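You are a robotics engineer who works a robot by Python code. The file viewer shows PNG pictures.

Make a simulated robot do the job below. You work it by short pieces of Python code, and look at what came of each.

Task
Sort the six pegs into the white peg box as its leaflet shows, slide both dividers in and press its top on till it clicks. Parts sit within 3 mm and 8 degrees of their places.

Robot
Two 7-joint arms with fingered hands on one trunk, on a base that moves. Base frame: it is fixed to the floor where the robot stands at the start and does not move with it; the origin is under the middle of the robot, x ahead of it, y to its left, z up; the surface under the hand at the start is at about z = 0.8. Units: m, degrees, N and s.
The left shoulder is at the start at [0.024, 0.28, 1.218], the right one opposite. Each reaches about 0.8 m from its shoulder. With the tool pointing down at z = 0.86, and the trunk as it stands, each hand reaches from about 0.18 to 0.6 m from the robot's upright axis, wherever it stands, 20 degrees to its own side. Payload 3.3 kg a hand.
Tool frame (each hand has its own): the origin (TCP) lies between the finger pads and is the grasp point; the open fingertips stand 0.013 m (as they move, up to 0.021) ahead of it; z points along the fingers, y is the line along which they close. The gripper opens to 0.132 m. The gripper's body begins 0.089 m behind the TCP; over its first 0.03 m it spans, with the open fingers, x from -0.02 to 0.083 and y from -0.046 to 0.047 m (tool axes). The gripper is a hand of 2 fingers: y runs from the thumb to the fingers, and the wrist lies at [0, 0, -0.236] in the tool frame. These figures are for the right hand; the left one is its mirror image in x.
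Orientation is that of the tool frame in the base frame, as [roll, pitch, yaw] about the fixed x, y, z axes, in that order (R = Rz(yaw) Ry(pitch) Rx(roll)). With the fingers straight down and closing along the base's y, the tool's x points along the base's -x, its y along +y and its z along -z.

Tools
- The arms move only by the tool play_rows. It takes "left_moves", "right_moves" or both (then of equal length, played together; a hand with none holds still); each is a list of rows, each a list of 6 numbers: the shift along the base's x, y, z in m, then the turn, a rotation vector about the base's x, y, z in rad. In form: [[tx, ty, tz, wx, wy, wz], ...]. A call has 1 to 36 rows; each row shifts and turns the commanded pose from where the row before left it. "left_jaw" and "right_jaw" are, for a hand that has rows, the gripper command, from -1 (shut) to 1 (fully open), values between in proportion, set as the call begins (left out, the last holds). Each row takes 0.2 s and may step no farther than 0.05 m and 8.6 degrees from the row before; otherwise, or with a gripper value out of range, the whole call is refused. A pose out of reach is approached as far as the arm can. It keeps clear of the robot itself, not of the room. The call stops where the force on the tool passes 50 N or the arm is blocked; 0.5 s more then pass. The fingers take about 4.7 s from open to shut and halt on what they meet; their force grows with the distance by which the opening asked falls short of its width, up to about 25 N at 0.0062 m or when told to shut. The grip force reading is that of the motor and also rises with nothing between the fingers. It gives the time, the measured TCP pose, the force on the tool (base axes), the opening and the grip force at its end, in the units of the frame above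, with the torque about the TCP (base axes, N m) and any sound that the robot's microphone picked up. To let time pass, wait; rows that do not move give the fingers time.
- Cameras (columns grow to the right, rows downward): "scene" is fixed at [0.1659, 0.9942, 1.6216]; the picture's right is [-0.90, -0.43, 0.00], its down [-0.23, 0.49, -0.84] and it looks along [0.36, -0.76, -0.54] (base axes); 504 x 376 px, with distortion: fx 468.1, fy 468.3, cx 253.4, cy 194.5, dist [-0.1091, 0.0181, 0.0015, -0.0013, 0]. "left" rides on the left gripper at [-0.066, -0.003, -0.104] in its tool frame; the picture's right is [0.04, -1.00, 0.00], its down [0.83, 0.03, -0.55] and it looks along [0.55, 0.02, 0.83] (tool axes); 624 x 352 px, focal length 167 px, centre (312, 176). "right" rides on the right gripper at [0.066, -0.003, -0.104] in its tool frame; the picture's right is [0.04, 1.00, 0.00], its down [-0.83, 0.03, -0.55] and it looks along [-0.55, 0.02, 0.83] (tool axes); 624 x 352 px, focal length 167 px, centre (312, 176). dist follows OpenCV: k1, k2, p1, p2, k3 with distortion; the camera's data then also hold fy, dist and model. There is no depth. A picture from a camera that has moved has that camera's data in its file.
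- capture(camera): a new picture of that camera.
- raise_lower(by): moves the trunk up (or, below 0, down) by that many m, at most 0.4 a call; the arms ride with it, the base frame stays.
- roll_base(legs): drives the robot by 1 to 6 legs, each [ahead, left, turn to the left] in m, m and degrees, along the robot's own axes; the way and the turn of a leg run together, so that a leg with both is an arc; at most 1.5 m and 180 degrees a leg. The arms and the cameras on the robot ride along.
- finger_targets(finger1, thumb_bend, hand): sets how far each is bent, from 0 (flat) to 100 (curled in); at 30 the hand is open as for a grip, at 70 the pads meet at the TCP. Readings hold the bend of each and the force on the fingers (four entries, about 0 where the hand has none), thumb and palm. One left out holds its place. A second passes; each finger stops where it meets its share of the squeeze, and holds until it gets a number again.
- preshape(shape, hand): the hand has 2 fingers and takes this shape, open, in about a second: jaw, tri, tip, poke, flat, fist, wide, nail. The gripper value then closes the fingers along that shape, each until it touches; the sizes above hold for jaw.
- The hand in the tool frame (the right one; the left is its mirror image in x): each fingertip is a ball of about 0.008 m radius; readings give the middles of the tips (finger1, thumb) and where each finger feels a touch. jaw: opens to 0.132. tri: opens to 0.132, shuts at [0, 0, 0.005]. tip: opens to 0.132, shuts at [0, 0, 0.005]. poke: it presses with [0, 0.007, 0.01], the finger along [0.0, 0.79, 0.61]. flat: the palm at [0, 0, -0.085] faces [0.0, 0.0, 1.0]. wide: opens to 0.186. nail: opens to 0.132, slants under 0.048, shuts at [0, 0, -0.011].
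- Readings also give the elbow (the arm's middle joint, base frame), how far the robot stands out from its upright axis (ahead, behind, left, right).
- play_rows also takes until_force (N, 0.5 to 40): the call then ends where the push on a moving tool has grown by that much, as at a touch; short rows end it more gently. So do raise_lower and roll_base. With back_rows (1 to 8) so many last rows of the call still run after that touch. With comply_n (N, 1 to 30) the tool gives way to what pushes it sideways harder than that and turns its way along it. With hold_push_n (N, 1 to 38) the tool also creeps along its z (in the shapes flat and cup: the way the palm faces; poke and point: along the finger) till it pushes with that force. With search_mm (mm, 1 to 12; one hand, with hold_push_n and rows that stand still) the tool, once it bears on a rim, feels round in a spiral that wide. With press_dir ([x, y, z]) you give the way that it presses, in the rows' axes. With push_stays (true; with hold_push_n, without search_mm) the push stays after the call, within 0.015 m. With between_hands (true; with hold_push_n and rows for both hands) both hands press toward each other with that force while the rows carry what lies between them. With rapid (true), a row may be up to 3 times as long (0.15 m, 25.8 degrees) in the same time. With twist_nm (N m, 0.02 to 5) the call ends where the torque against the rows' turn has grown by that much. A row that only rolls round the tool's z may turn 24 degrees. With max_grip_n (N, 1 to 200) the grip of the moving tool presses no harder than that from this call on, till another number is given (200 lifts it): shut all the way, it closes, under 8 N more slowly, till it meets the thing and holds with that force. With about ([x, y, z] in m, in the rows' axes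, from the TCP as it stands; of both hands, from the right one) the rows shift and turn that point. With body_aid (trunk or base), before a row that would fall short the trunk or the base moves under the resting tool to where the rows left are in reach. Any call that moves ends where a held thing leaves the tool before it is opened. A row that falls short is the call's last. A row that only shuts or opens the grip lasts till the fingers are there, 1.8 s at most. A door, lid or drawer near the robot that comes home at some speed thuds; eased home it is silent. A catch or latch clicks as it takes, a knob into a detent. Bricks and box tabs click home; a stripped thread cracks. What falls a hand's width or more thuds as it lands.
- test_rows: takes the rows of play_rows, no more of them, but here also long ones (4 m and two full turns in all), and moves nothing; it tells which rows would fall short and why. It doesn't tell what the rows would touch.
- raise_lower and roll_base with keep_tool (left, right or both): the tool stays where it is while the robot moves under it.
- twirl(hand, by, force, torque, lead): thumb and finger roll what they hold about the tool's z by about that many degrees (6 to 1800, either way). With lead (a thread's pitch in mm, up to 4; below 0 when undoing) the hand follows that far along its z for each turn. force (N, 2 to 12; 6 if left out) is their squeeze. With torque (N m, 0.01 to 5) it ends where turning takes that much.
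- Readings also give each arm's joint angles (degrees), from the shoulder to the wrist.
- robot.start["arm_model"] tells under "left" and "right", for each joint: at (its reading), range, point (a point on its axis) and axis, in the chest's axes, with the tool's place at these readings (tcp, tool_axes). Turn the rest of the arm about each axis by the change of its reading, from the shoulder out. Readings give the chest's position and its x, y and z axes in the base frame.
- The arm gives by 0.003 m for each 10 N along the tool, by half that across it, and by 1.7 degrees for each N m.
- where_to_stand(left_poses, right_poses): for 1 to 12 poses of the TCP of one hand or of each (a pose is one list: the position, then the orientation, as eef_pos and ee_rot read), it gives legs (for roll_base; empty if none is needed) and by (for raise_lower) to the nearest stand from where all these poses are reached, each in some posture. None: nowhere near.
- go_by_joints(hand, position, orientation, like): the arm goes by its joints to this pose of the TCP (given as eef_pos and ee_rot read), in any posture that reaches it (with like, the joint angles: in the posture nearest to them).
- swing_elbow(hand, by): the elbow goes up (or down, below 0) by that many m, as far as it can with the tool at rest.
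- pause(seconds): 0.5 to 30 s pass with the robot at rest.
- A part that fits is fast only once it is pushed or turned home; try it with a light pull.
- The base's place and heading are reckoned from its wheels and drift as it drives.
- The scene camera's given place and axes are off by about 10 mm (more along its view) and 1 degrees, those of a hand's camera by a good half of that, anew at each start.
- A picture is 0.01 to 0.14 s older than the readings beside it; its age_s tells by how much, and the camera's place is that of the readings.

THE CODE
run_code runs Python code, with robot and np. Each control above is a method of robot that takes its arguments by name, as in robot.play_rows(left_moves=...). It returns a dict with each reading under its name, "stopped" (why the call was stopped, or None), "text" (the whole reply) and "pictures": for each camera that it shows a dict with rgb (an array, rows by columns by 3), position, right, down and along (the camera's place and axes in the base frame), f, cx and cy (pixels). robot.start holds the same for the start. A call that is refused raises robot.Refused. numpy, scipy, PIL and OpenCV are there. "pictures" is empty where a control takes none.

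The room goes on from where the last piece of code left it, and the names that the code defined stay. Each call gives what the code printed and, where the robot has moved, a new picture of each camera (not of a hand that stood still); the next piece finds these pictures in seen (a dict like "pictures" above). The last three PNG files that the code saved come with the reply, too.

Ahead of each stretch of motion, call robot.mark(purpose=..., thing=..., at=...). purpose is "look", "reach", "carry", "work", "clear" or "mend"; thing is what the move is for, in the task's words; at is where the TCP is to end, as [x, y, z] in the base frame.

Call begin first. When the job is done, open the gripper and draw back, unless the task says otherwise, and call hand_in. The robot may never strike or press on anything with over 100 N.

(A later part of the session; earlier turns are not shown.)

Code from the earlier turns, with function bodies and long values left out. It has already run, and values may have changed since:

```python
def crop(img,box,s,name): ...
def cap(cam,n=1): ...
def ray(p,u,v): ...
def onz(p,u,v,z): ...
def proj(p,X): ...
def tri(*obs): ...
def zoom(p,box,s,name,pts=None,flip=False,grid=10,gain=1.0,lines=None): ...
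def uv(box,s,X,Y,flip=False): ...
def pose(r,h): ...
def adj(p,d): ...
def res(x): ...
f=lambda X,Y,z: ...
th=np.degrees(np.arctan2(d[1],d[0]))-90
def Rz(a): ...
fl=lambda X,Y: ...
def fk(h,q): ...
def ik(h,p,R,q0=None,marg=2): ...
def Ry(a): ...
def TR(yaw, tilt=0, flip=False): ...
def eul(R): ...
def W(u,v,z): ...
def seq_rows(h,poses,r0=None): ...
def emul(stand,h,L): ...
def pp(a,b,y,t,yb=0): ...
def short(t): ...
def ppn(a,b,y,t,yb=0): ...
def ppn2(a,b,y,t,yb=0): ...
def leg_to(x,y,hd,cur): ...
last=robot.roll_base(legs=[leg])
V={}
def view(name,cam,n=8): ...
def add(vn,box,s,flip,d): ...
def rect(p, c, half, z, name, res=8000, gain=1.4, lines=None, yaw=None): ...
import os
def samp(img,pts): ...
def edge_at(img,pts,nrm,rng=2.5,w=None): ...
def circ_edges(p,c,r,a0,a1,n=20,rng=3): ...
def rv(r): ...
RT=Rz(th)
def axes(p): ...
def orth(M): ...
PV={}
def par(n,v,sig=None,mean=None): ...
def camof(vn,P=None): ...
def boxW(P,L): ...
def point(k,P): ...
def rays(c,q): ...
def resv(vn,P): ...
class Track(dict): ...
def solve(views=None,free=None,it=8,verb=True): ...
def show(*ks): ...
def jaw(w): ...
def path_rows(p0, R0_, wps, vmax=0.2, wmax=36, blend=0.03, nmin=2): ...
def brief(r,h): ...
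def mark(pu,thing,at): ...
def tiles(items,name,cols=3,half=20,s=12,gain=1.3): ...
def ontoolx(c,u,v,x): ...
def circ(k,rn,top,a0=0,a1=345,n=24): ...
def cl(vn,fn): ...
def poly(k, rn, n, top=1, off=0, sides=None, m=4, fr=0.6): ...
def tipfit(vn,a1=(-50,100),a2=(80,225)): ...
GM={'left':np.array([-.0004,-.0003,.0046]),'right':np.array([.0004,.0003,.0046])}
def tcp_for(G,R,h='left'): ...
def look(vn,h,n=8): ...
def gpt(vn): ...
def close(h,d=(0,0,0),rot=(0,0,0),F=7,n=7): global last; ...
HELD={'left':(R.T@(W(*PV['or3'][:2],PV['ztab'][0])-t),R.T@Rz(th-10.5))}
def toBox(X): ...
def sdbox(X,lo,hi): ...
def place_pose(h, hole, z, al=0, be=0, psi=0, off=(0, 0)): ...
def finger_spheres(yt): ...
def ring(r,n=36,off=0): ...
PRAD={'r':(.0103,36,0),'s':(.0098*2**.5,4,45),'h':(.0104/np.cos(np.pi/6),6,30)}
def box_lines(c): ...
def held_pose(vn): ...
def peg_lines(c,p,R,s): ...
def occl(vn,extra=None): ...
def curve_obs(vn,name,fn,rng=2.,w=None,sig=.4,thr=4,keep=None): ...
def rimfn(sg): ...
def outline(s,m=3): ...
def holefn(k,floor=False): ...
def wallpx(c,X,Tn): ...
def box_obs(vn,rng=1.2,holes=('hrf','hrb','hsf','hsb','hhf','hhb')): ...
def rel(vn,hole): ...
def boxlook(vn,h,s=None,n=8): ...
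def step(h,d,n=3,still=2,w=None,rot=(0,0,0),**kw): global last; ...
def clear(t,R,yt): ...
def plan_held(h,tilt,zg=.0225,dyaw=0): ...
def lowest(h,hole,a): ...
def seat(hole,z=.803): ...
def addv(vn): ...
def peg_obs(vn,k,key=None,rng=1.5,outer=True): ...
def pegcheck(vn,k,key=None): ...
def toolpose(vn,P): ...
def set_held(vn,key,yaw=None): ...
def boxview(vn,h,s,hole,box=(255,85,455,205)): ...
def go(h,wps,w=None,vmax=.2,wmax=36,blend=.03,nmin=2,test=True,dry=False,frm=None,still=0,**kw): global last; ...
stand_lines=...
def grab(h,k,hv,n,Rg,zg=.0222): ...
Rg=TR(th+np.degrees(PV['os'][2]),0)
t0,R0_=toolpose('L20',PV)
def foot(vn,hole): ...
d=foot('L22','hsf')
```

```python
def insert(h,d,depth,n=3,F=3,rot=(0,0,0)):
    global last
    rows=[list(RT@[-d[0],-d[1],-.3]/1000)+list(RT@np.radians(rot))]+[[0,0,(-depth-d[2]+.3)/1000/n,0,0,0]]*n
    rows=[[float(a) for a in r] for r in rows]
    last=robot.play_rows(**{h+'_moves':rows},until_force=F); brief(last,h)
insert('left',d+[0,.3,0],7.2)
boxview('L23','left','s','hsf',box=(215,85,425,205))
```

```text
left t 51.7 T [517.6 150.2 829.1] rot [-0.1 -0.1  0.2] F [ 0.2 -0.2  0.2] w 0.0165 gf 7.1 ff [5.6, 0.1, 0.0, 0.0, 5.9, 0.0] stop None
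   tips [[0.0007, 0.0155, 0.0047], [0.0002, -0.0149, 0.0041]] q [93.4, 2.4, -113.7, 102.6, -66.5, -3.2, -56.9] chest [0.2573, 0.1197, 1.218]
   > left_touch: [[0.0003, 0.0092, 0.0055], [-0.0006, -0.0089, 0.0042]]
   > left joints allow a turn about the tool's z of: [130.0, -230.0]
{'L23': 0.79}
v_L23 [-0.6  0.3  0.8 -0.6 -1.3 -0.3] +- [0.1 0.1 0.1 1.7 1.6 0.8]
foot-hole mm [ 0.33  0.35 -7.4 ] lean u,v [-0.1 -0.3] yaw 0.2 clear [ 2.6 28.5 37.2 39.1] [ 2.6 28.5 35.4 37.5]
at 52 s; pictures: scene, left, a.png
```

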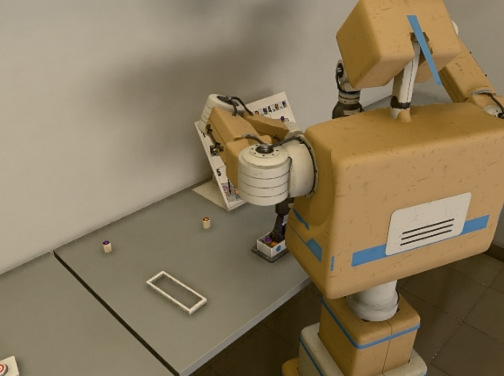

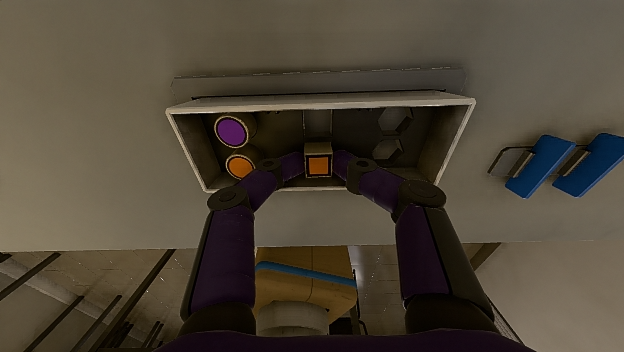

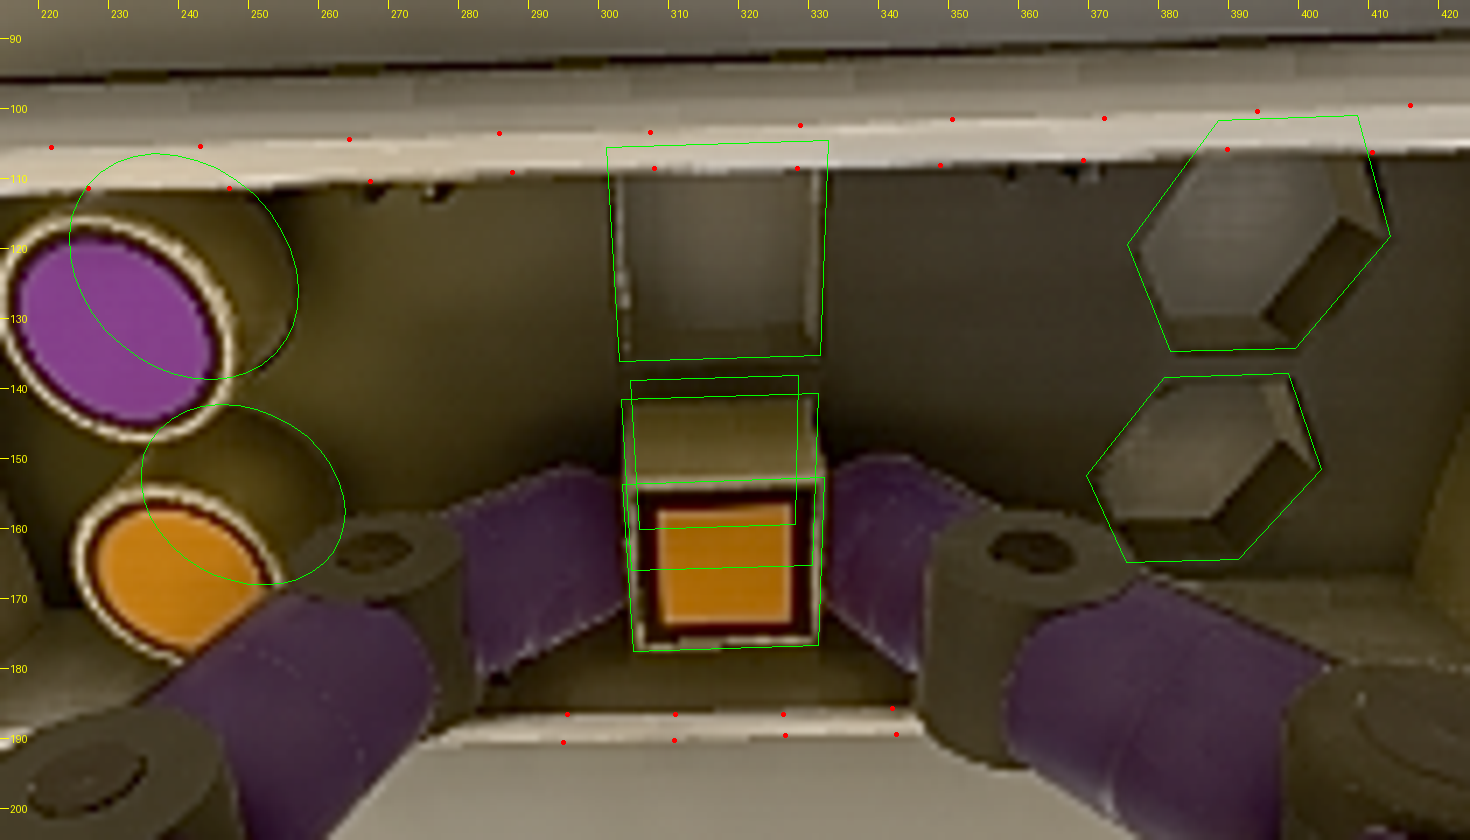

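```python
t,R=toolpose('L23',PV); park=W(.70,.25,.90)
mark('clear','orange square peg',park)
step('left',(0,0,-.5),n=1,still=1,w=.027)
go('left',[(t+[0,0,.05],R),(park,TR(th+5,3))],frm=(t-[0,0,.0005],R),vmax=.16,blend=.02)
look('R24','right')
c=camof('R24'); zoom(V['R24'],(380,15,530,120),9,'b.png',lines=box_lines(c)[:1]+sum([peg_lines(c,*seat(k))[1:] for k in('hrf','hrb','hsf')],[]),gain=1.4,flip=True)
mark('reach','purple square peg',W(*PV['ps'][:2],.827))
last=robot.roll_base(legs=[[0,0,21]]); brief(last,'right'); print(last['robot x, y, heading'])
STAND=2; par('st2',np.zeros(6),[.003,.003,.0003,.001,.001,.008])
look('R25','right',10); c=camof('R25')
zoom(V['R25'],(120,20,500,200),4,'a.png',lines=box_lines(c)[:1]+stand_lines(c,'ps'),pts=proj(c,[point(k,PV) for k in('d1b','d1f','d2b','d2f','scr','oh')]),gain=1.4,flip=True)
```

```text
left t 52.9 T [516.6 149.7 828. ] rot [-0.1 -0.1  0.2] F [-1.3 -0.3  0. ] w 0.0265 gf 0.0 ff [0.0, 0.1, 0.0, 0.0, 0.1, 0.1] stop None
   tips [[0.0004, 0.0211, 0.005], [-0.0004, -0.0223, 0.0048]] q [93.3, 2.4, -113.7, 102.4, -66.4, -3.3, -57.0] chest [0.2573, 0.1197, 1.218]
   > left joints allow a turn about the tool's z of: [130.0, -230.0]
left t 55.7 T [699.7 250.3 900.6] rot [-0.2 -3.   4.6] F [-0.8 -0.1 -0.1] w 0.0264 gf 0.0 ff [0.1, 0.0, 0.1, 0.0, 0.0, 0.0] stop None
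   tips [[0.0004, 0.0211, 0.005], [-0.0004, -0.0223, 0.0048]] q [106.1, 25.6, -118.6, 91.4, -67.6, 9.6, -86.5] chest [0.2582, 0.1195, 1.2181]
   > left joints allow a turn about the tool's z of: [90.0, -260.0]
right t 57.3 T [ 579.6   53.9 1036.4] rot [-0.1  0.  -3. ] F [-0.3 -0.   0.5] w 0.1319 gf 0.2 ff [0.1, 0.0, 0.1, 0.0, 0.0, 0.0] stop None
   tips [[0.0007, 0.0744, 0.0048], [0.0002, -0.0736, 0.0045]] q [124.0, 10.2, -109.7, 94.7, -74.0, 31.0, 83.3] chest [0.2595, 0.1232, 1.2166]
[0.2476, 0.1266, -22.0]
at 57 s; pictures: scene, right, left, b.png, a.png
```

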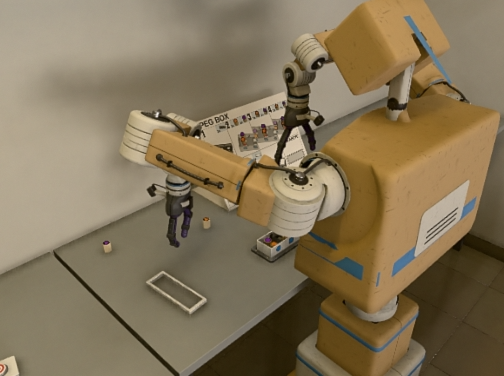

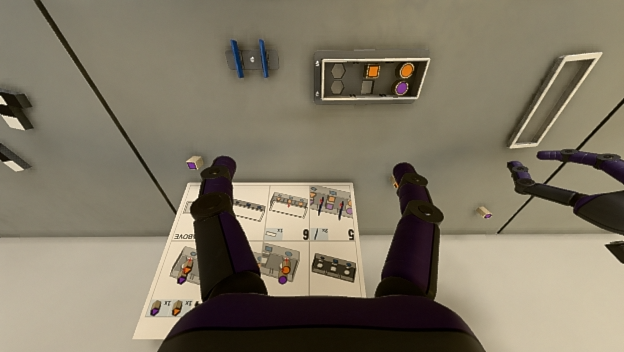

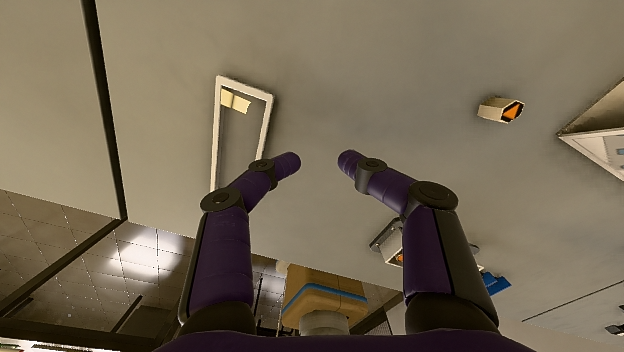

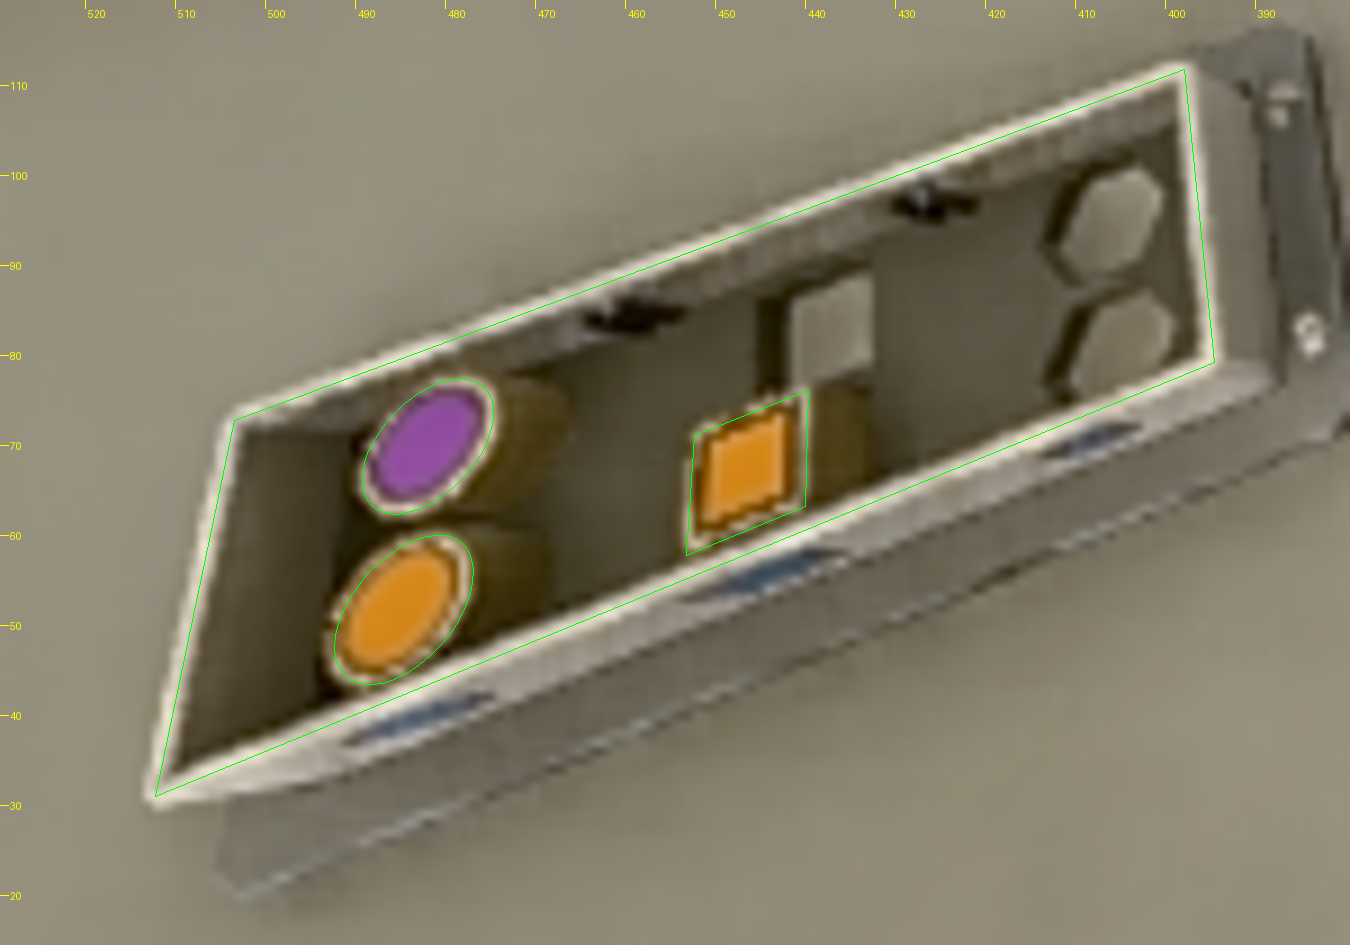

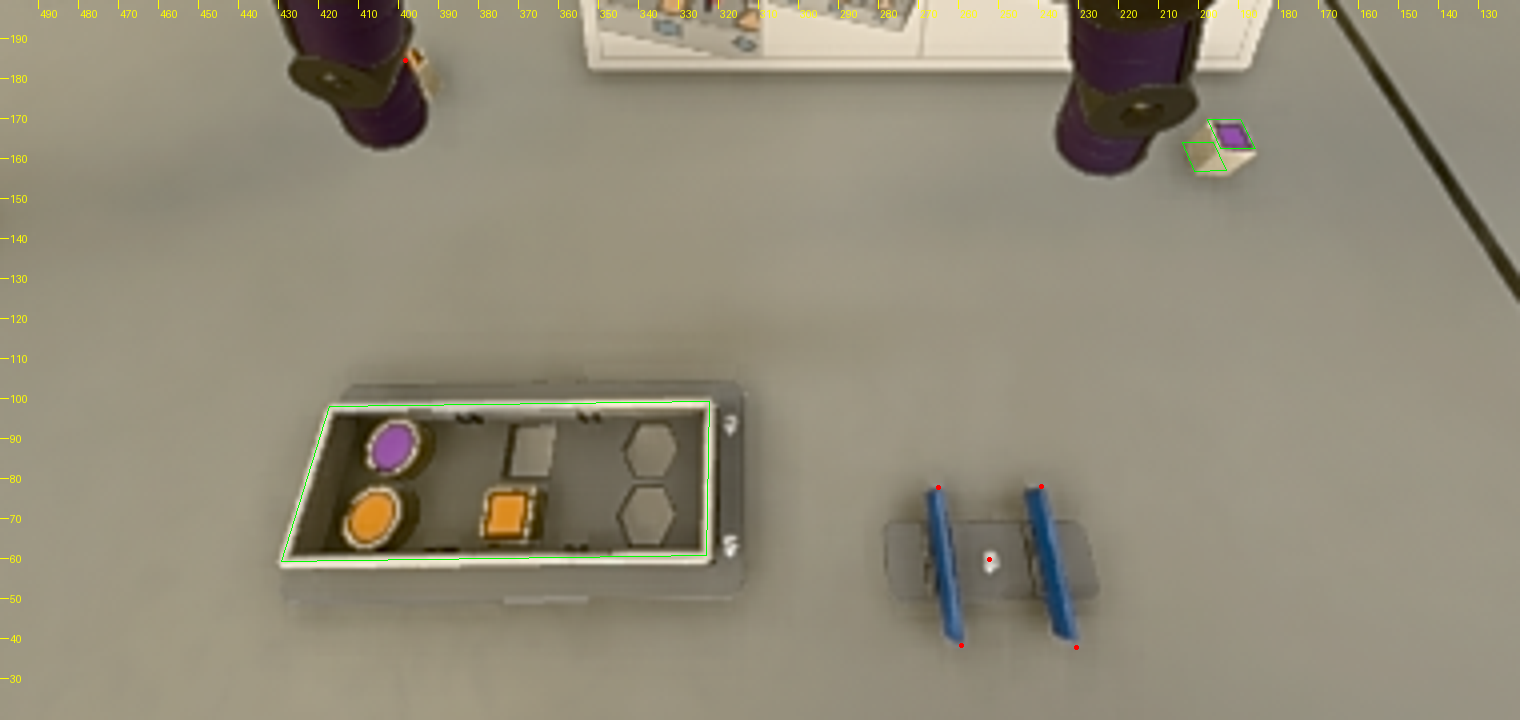

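```python
zoom(V['R25'],(130,178,370,345),6,'b.png',flip=True,grid=20)
look('L25','left'); occl('L25'); occl('R25')
for it in range(3):
    box_obs('R25',1.3,holes=()); peg_obs('L25','oh',rng=2 if it==0 else 1.3,outer=it>0); peg_obs('R25','ps',rng=1.2,outer=False)
    solve(['R25','L25'],['st2','v_R25','v_L25','ps'],it=3,verb=False)
BASE=['R0','S0','L1','R1','L2','L3','L4','L6','L7','L8','L10','L13','L14','L18','L21','L22','R25','L25']
solve(BASE,it=4); show('st2','m_right','m_left','box','rim','ps','v_R25')
Rg=TR(th+np.degrees(PV['ps'][2]),3); G=W(*PV['ps'][:2],.8215); plan_held('right',3)
if go('right',[(tcp_for(G+[0,0,.06],Rg),Rg),(tcp_for(G,Rg),Rg),(tcp_for(G+[0,0,.055],Rg),Rg),place_pose('right','hsb',.86),place_pose('right','hsb',.804)],dry=True):
    go('right',[(tcp_for(G+RT@[-.005,.01,.06],Rg,'right'),Rg),(tcp_for(G+[0,0,.022],Rg,'right'),Rg)],w=.034,frm='R25',still=1,vmax=.16)
    look('R26','right'); c=camof('R26')
    zoom(V['R26'],(270,120,360,195),12,'a.png',lines=stand_lines(c,'ps'),gain=1.3,flip=True)
```

```text
{'R0': 0.98, 'S0': 0.43, 'L1': 0.73, 'R1': 0.55, 'L2': 0.65, 'L3': 0.62, 'L4': 0.52, 'L6': 0.77, 'L7': 0.9, 'L8': 0.63, 'L10': 0.36, 'L13': 0.57, 'L14': 0.72, 'L18': 0.48, 'L21': 0.68, 'L22': 0.68, 'R25': 0.76, 'L25': 0.49}
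st2 [ 0.4  0.3  0.  -0.1  0.1 -0.9] +- [0.9 1.2 0.3 0.9 0.9 2.2]
m_right [ 6.9 -3.1 -9.2 -2.4 -8.  -0.1] +- [0.4 0.3 0.5 1.5 1.8 1.2]
m_left [ 7.2  6.8  3.1  1.5 -1.5 -7.9] +- [0.2 0.2 0.4 0.9 1.2 0.8]
box [529.8 150.9  -0.9] +- [0.2 0.2 0.9]
rim [ 27.4  81.6 835.8] +- [0.  0.1 0.5]
ps [ 693.6 -217.2  -97.5] +- [  0.8   0.9 100.6]
v_R25 [ 0.  -0.1  0.3 -0.3 -0.1 -0.2] +- [0.5 0.5 0.5 1.5 1.7 1.6]
25 every row is in reach
right t 61.0 T [ 692.7 -219.2  849. ] rot [-0.  -2.9 -5.6] F [ 0.4 -0.3 -0.3] w 0.0343 gf 0.1 ff [0.0, 0.1, 0.0, 0.0, 0.1, 0.0] stop None
   tips [[0.0001, 0.0245, 0.0052], [0.0001, -0.0254, 0.0059]] q [95.4, 26.1, -128.2, 48.3, -60.7, 24.7, 30.9] chest [0.2603, 0.1222, 1.2157]
   > right joints allow a turn about the tool's z of: [180.0, -210.0]
at 61 s; pictures: scene, right, b.png, a.png
```

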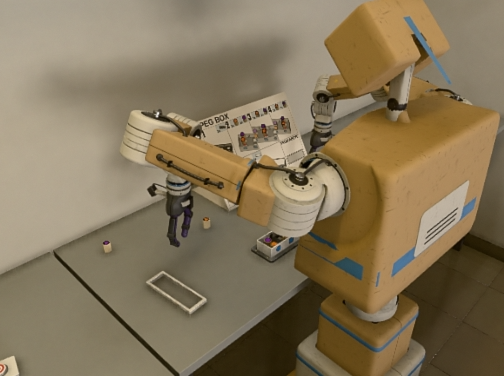

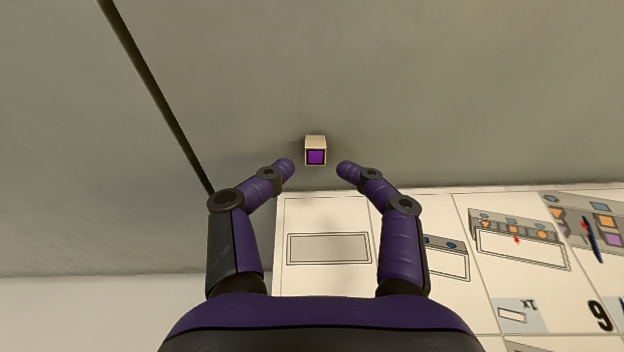

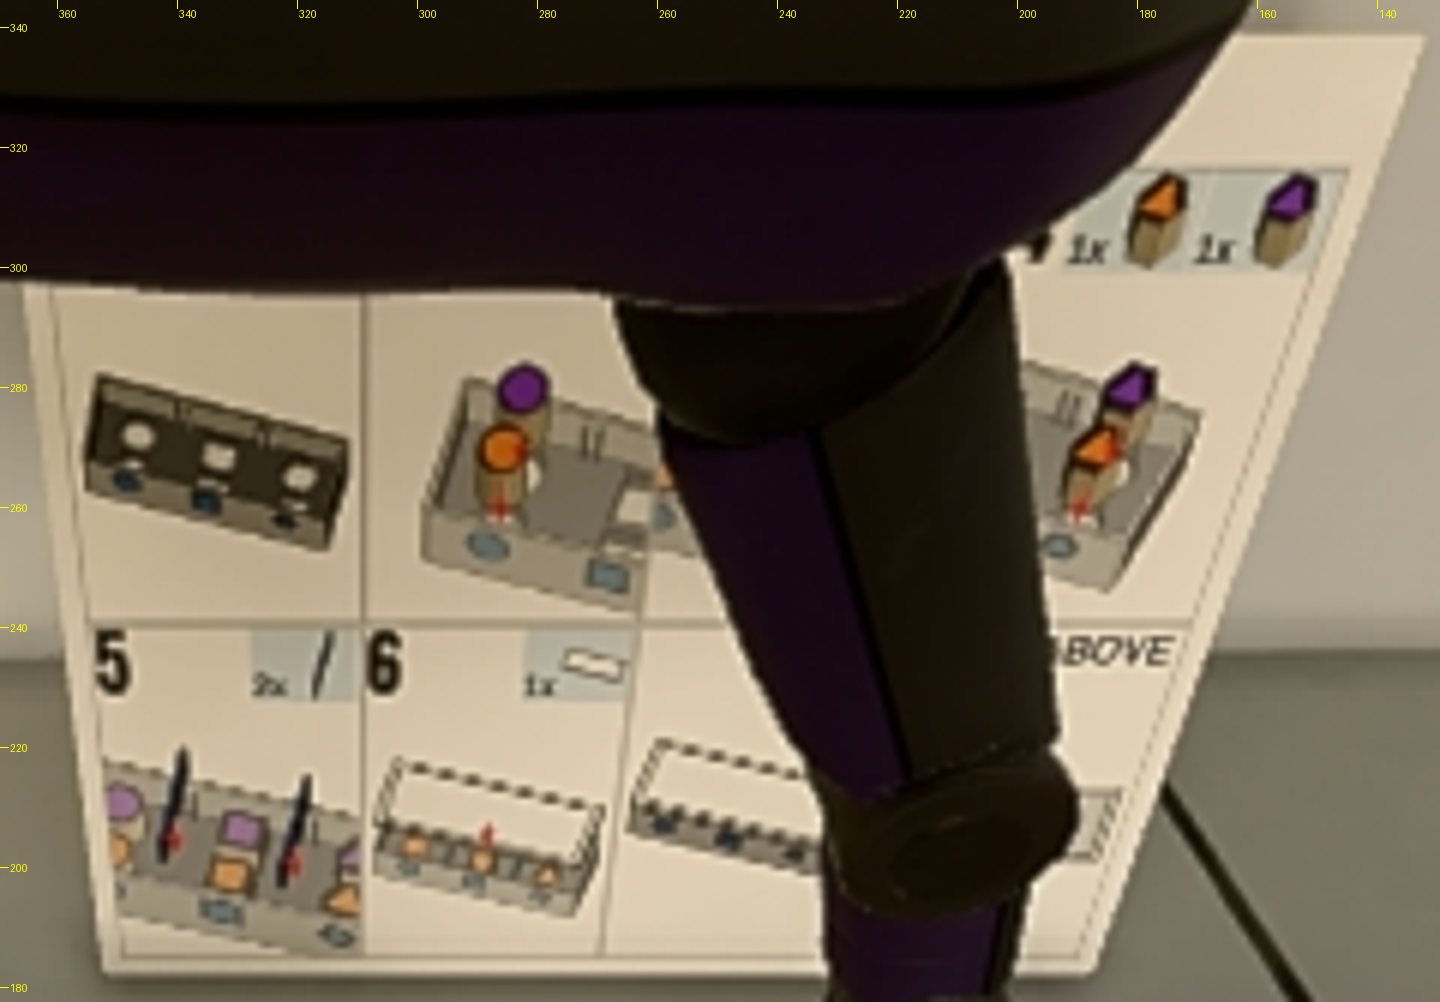

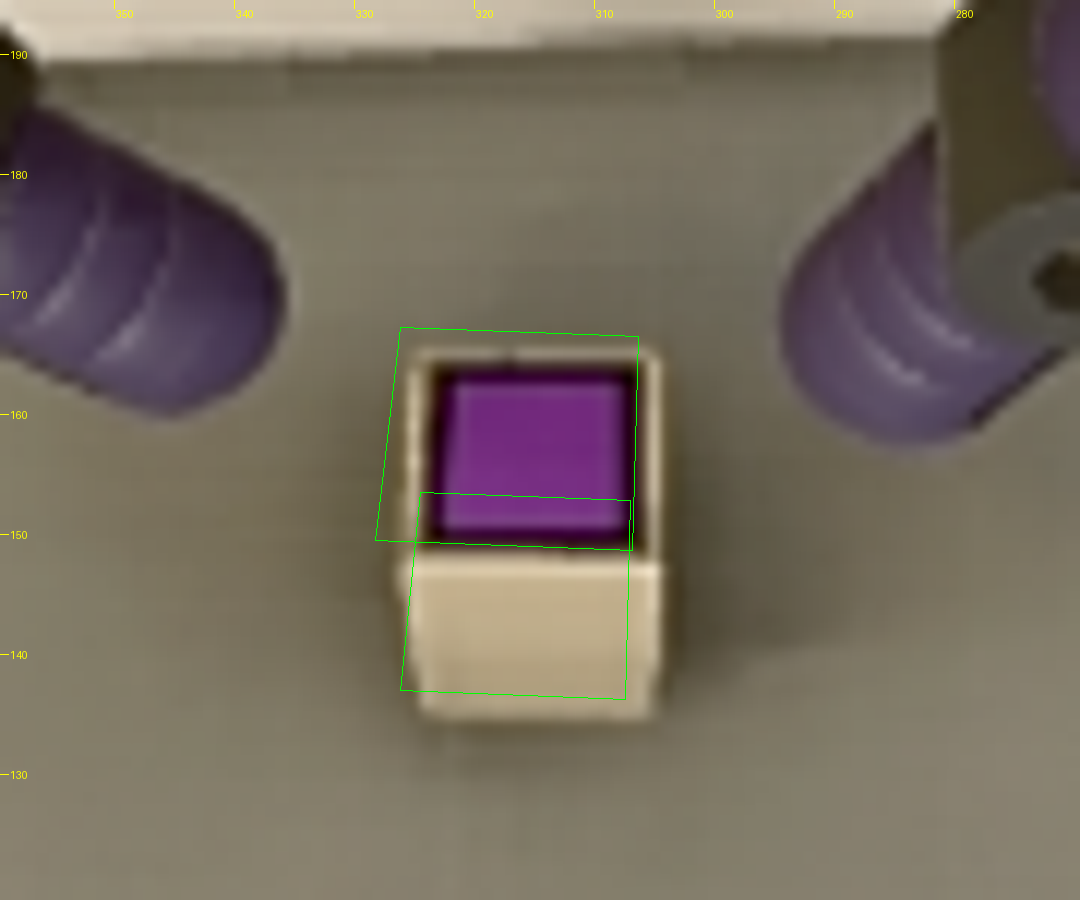

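```python
c=camof('R26'); PV['ps'][:2]=(RT.T@onz(c,315,156.6,.8265))[:2]; PV['ps'][2]=np.radians(-3)
for it in range(3):
    peg_obs('R26','ps',rng=1.5,outer=it>0); solve(['R26'],['ps'],it=3,verb=False)
show('ps')
solve(BASE+['R26'],it=4); show('st2','m_right','ps','v_R26')
print(tipfit('R26')[0])
zoom(V['R26'],(270,175,624,345),4,'b.png',flip=True,grid=20)
tp=tipfit('R26')[0]; GM['right']=np.array([tp[:,0].mean()/1000,tp[:,1].mean()/1000,.0047])
Rg=TR(th+np.degrees(PV['ps'][2]),3)
grab('right','ps','R26',27,Rg,zg=.0215)
```

```text
ps [ 691.8 -218.8  -62.7] +- [ 0.1  0.1 17.1]
{'R0': 0.99, 'S0': 0.42, 'L1': 0.74, 'R1': 0.54, 'L2': 0.65, 'L3': 0.59, 'L4': 0.52, 'L6': 0.77, 'L7': 0.9, 'L8': 0.63, 'L10': 0.35, 'L13': 0.57, 'L14': 0.72, 'L18': 0.5, 'L21': 0.68, 'L22': 0.68, 'R25': 0.77, 'L25': 0.5, 'R26': 0.49}
st2 [ 0.6 -0.3  0.1 -0.3 -0.1  1.1] +- [0.9 1.1 0.3 0.9 0.8 1.9]
m_right [ 6.8 -3.  -9.3 -1.7 -7.5  0.7] +- [0.3 0.3 0.5 1.3 1.8 1.1]
ps [ 693.6 -217.8  -62.4] +- [ 0.7  0.6 17.1]
v_R26 [ 0.5  0.2  0.2  0.1 -0.1 -0. ] +- [0.5 0.5 0.5 1.8 1.8 1.8]
[[  0.4002  25.1208   7.8673]
 [  0.0569 -25.4442   8.3992]]
right t 62.3 T [ 691.6 -216.9  824.9] rot [ 0.1 -3.1 -3.7] F [ 0.4 -0.4 -1.1] w 0.0343 gf 0.0 ff [0.0, 0.1, 0.0, 0.0, 0.1, 0.1] stop None
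   tips [[0.0001, 0.0245, 0.0052], [0.0001, -0.0254, 0.0059]] q [92.0, 25.5, -128.4, 46.4, -57.6, 24.2, 29.4] chest [0.2601, 0.1221, 1.2157]
   > right joints allow a turn about the tool's z of: [170.0, -210.0]
{'R27': 0.49}
peg-grip mm [ 0.29 -0.53  1.43] tool [-0.4  -0.5  -1.41] peg yaw -3.8
right t 64.7 T [ 692.9 -217.8  825.7] rot [ 0.  -3.2 -3.7] F [-0.4  0.5  0.3] w 0.0166 gf 6.6 ff [6.3, 0.0, 0.0, 0.0, 6.3, 0.0] stop None
   tips [[-0.0003, 0.0174, 0.0047], [-0.0009, -0.0141, 0.004]] q [91.9, 25.2, -128.7, 45.7, -57.5, 24.7, 29.2] chest [0.2603, 0.1222, 1.2157]
   > left_mean force: [-0.03, -0.02, -0.15]
   > right_mean force: [0.19, 0.21, -0.03]
   > right_touch: [[0.0001, 0.0114, 0.0048], [-0.0004, -0.0076, 0.0035]]
   > right joints allow a turn about the tool's z of: [170.0, -210.0]
{'R28': 0.64}
peg-grip mm [-0.98  2.11  1.96] tool [ 1.    2.04 -2.02] peg yaw -3.5
at 65 s; pictures: scene, right, b.png, a.png
```

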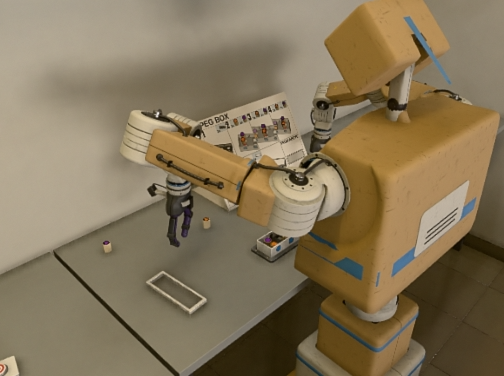

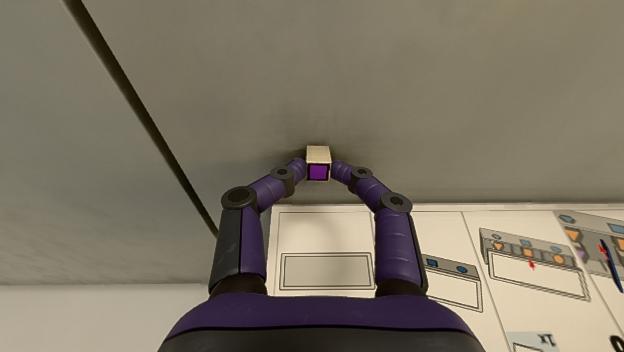

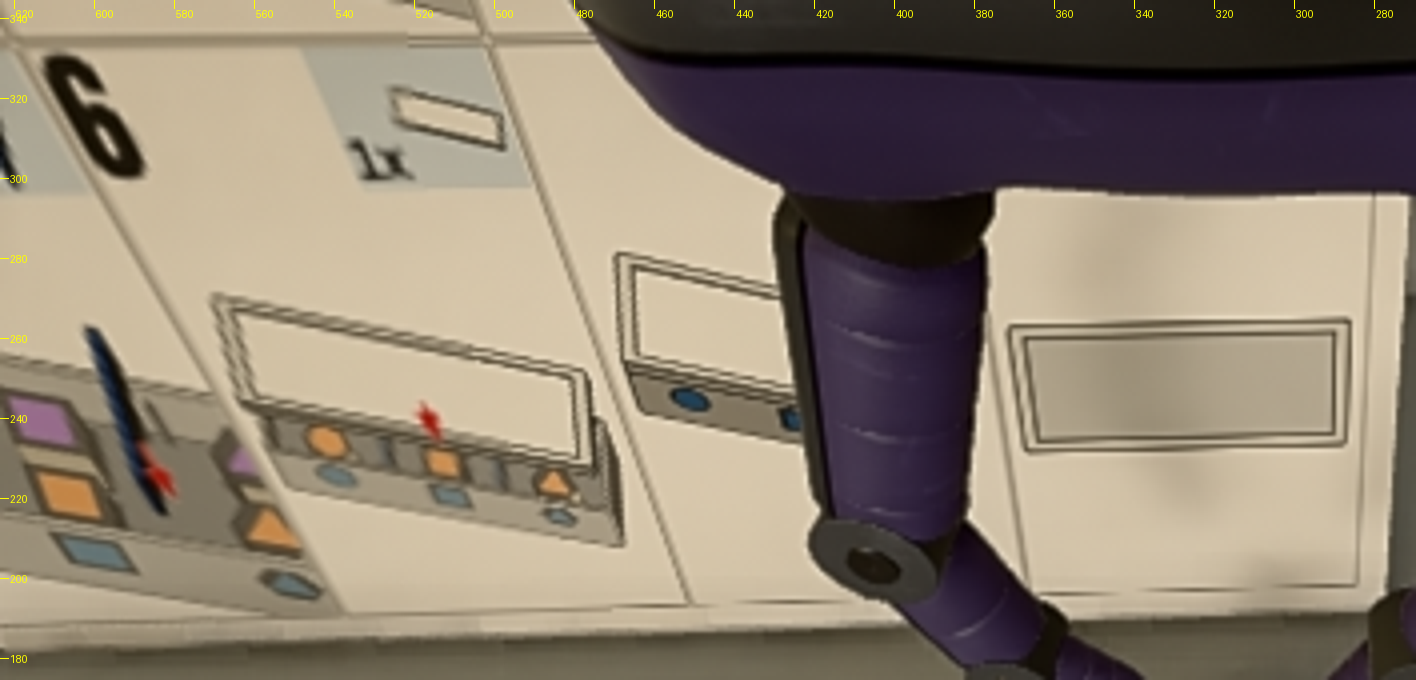

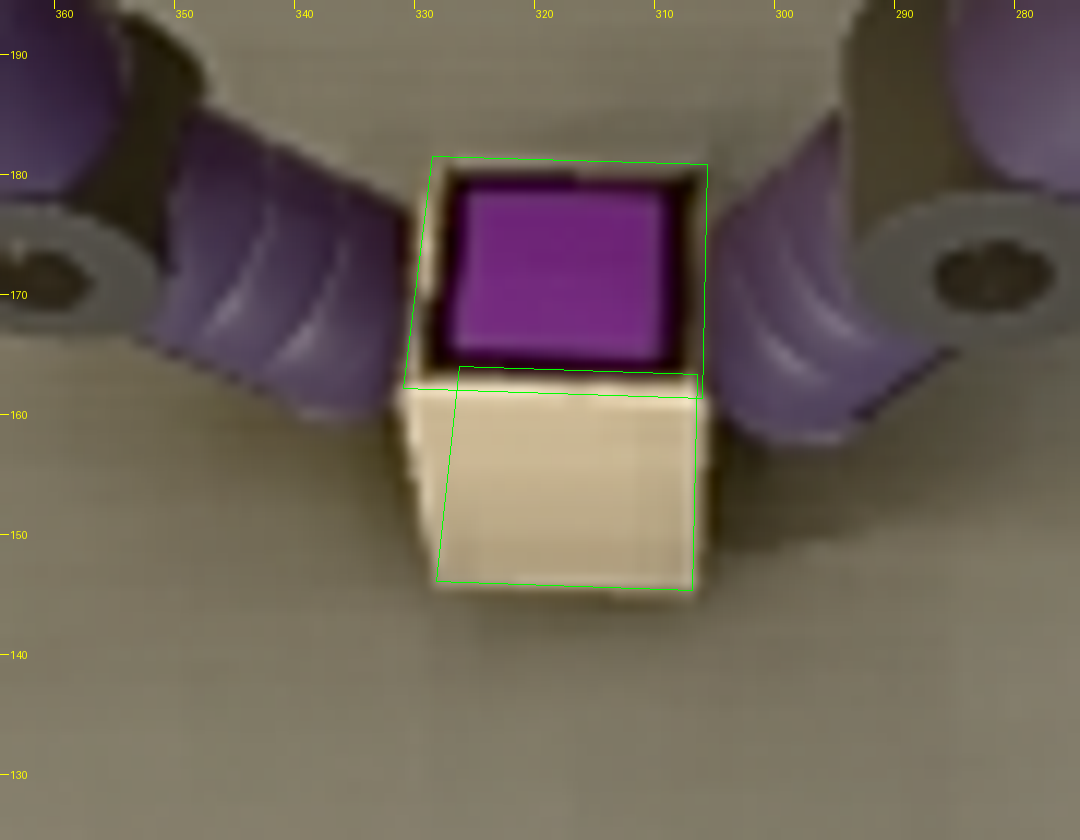

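```python
t0,R0_=toolpose('R28',PV)
mark('carry','purple square peg',place_pose('right','hsb',.804)[0])
go('right',[(t0+RT@[-.004,.004,.055],R0_),place_pose('right','hsb',.864,off=(.002,-.005)),place_pose('right','hsb',.839)],frm='R28',vmax=.16,blend=.025,still=2)
boxview('R29','right','s','hsb',box=(215,80,425,200))
```

```text
right t 69.4 T [542.5 149.6 864.7] rot [ 0.2 -2.8 -0. ] F [-0.5 -0.1 -0.3] w 0.0166 gf 7.2 ff [6.3, 0.0, 0.1, 0.0, 6.3, 0.0] stop None
   tips [[-0.0003, 0.0174, 0.0047], [-0.0009, -0.0141, 0.004]] q [97.2, -5.7, -109.7, 90.6, -69.6, 2.7, 93.4] chest [0.2591, 0.1226, 1.2174]
   > left_mean force: [0.12, -0.03, 0.03]
   > right_mean force: [-0.19, 0.03, 0.04]
   > right_touch: [[0.0001, 0.0112, 0.0052], [-0.0006, -0.008, 0.0043]]
   > right joints allow a turn about the tool's z of: [80.0, -160.0]
{'R29': 0.71}
v_R29 [-0.6 -0.3 -0.5 -0.2  0.7  0.1] +- [0.1 0.1 0.1 1.6 1.7 1.1]
foot-hole mm [-1.1   0.39 27.42] lean u,v [ 0.4 -0.1] yaw 0.1 clear [37.4 18.8 55.8 57.4] [37.4 18.8 53.8 54.6]
at 69 s; pictures: scene, right, a.png
```

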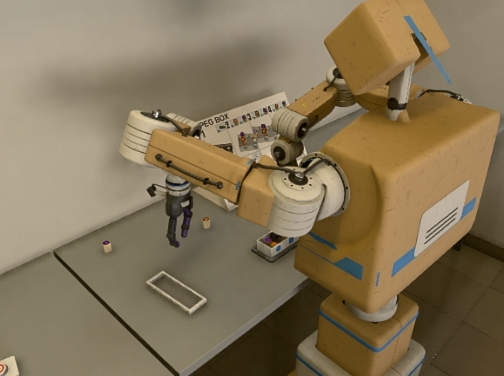

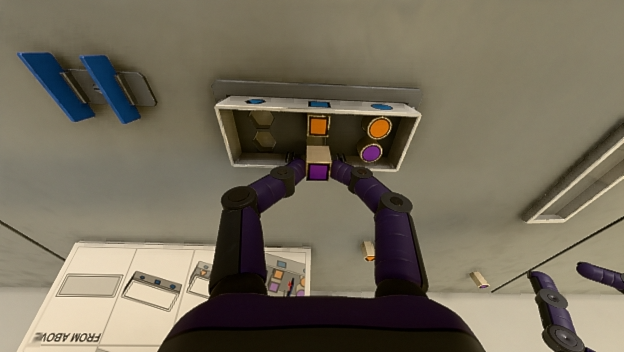

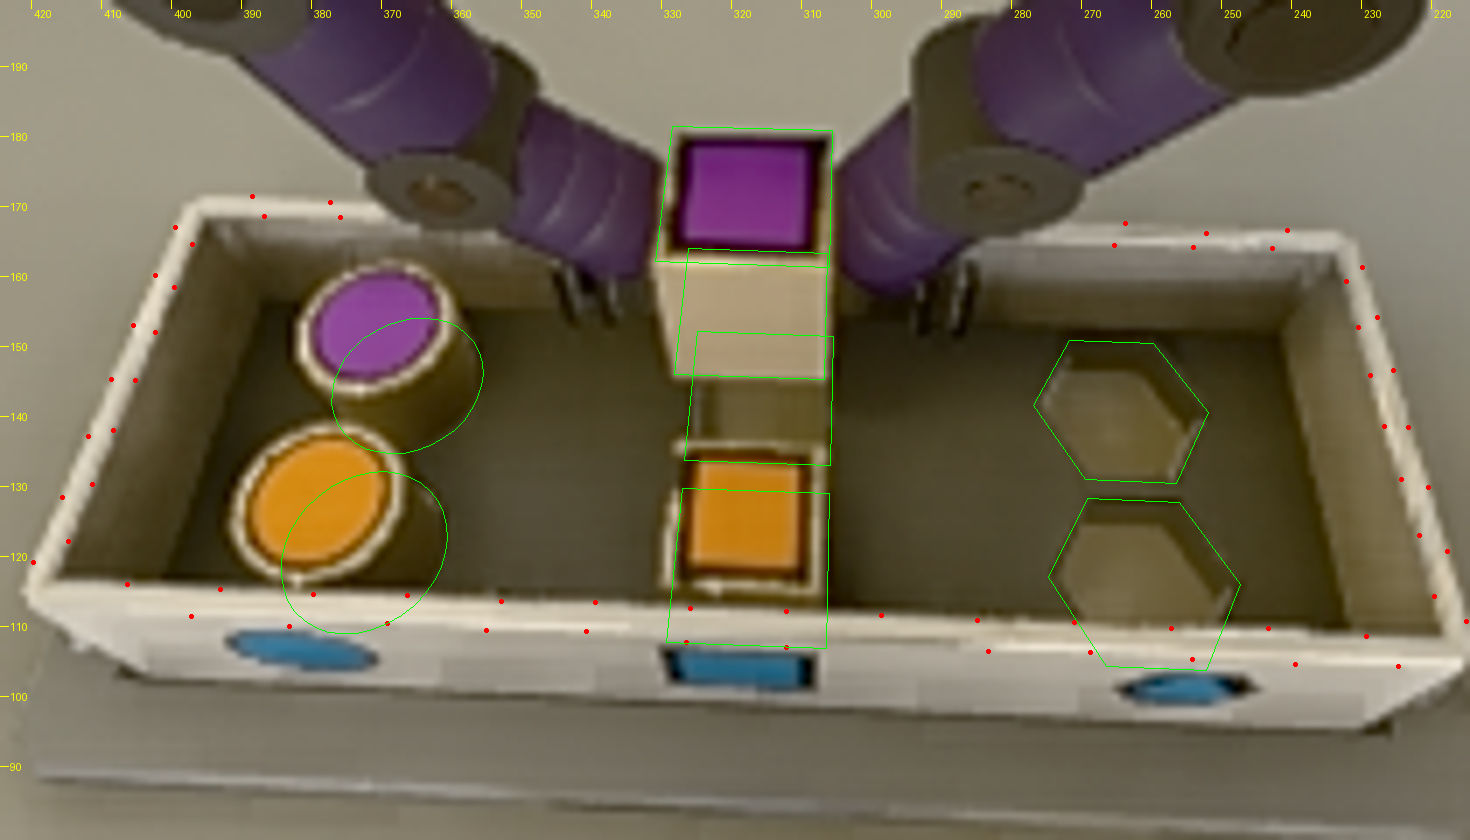

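```python
go('right',[place_pose('right','hsb',.8143,off=(-.0003,-.0001))],frm='R29',vmax=.05,still=1)
boxview('R30','right','s','hsb',box=(215,80,425,200))
d=foot('R30','hsb')+[.3,.1,-.5]
if max(abs(d[0]),abs(d[1]))<1.1:
    insert('right',d,7.4)
    os.rename('a.png','b.png')
    boxview('R31','right','s','hsb',box=(215,80,425,200))
```

```text
right t 71.0 T [542.8 147.3 840.8] rot [-0.  -3.4 -0.1] F [-1.2  0.3  0.2] w 0.0166 gf 7.3 ff [6.2, 0.0, 0.1, 0.1, 6.3, 0.0] stop None
   tips [[-0.0003, 0.0174, 0.0047], [-0.0009, -0.0141, 0.004]] q [94.0, -6.5, -112.0, 88.6, -67.9, -0.1, 92.2] chest [0.2591, 0.1227, 1.2174]
   > right_touch: [[0.0001, 0.0109, 0.0051], [-0.0005, -0.0076, 0.0039]]
   > right joints allow a turn about the tool's z of: [80.0, -140.0]
{'R30': 0.55}
v_R30 [-0.6  0.2 -1.   0.5  0.4 -1. ] +- [0.1 0.1 0.1 1.6 1.7 1. ]
foot-hole mm [-0.29 -0.61  3.26] lean u,v [-0.2  0.1] yaw 0.2 clear [30.1  4.1 43.8 43.7] [30.1  4.1 41.6 41.9]
right t 72.2 T [543.3 147.5 828.7] rot [-0.1 -3.3 -0.1] F [1.2 0.4 0.4] w 0.0166 gf 6.8 ff [6.4, 0.1, 0.0, 0.0, 6.4, 0.1] stop None
   tips [[-0.0003, 0.0174, 0.0047], [-0.0009, -0.0141, 0.004]] q [92.6, -6.9, -112.9, 87.3, -67.1, -0.9, 91.4] chest [0.2591, 0.1227, 1.2174]
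   > right_touch: [[-0.0003, 0.0106, 0.0052], [0.0003, -0.0078, 0.0041]]
   > right joints allow a turn about the tool's z of: [90.0, -130.0]
{'R31': 0.53}
v_R31 [-0.1  0.5 -0.3  0.3  0.6  0.9] +- [0.1 0.1 0.1 1.7 1.6 1. ]
foot-hole mm [ 0.03 -0.38 -7.14] lean u,v [-0.2  0.1] yaw 0.2 clear [29.   2.3 38.5 37.9] [29.   2.3 36.7 36.3]
at 72 s; pictures: scene, right, b.png, a.png
```

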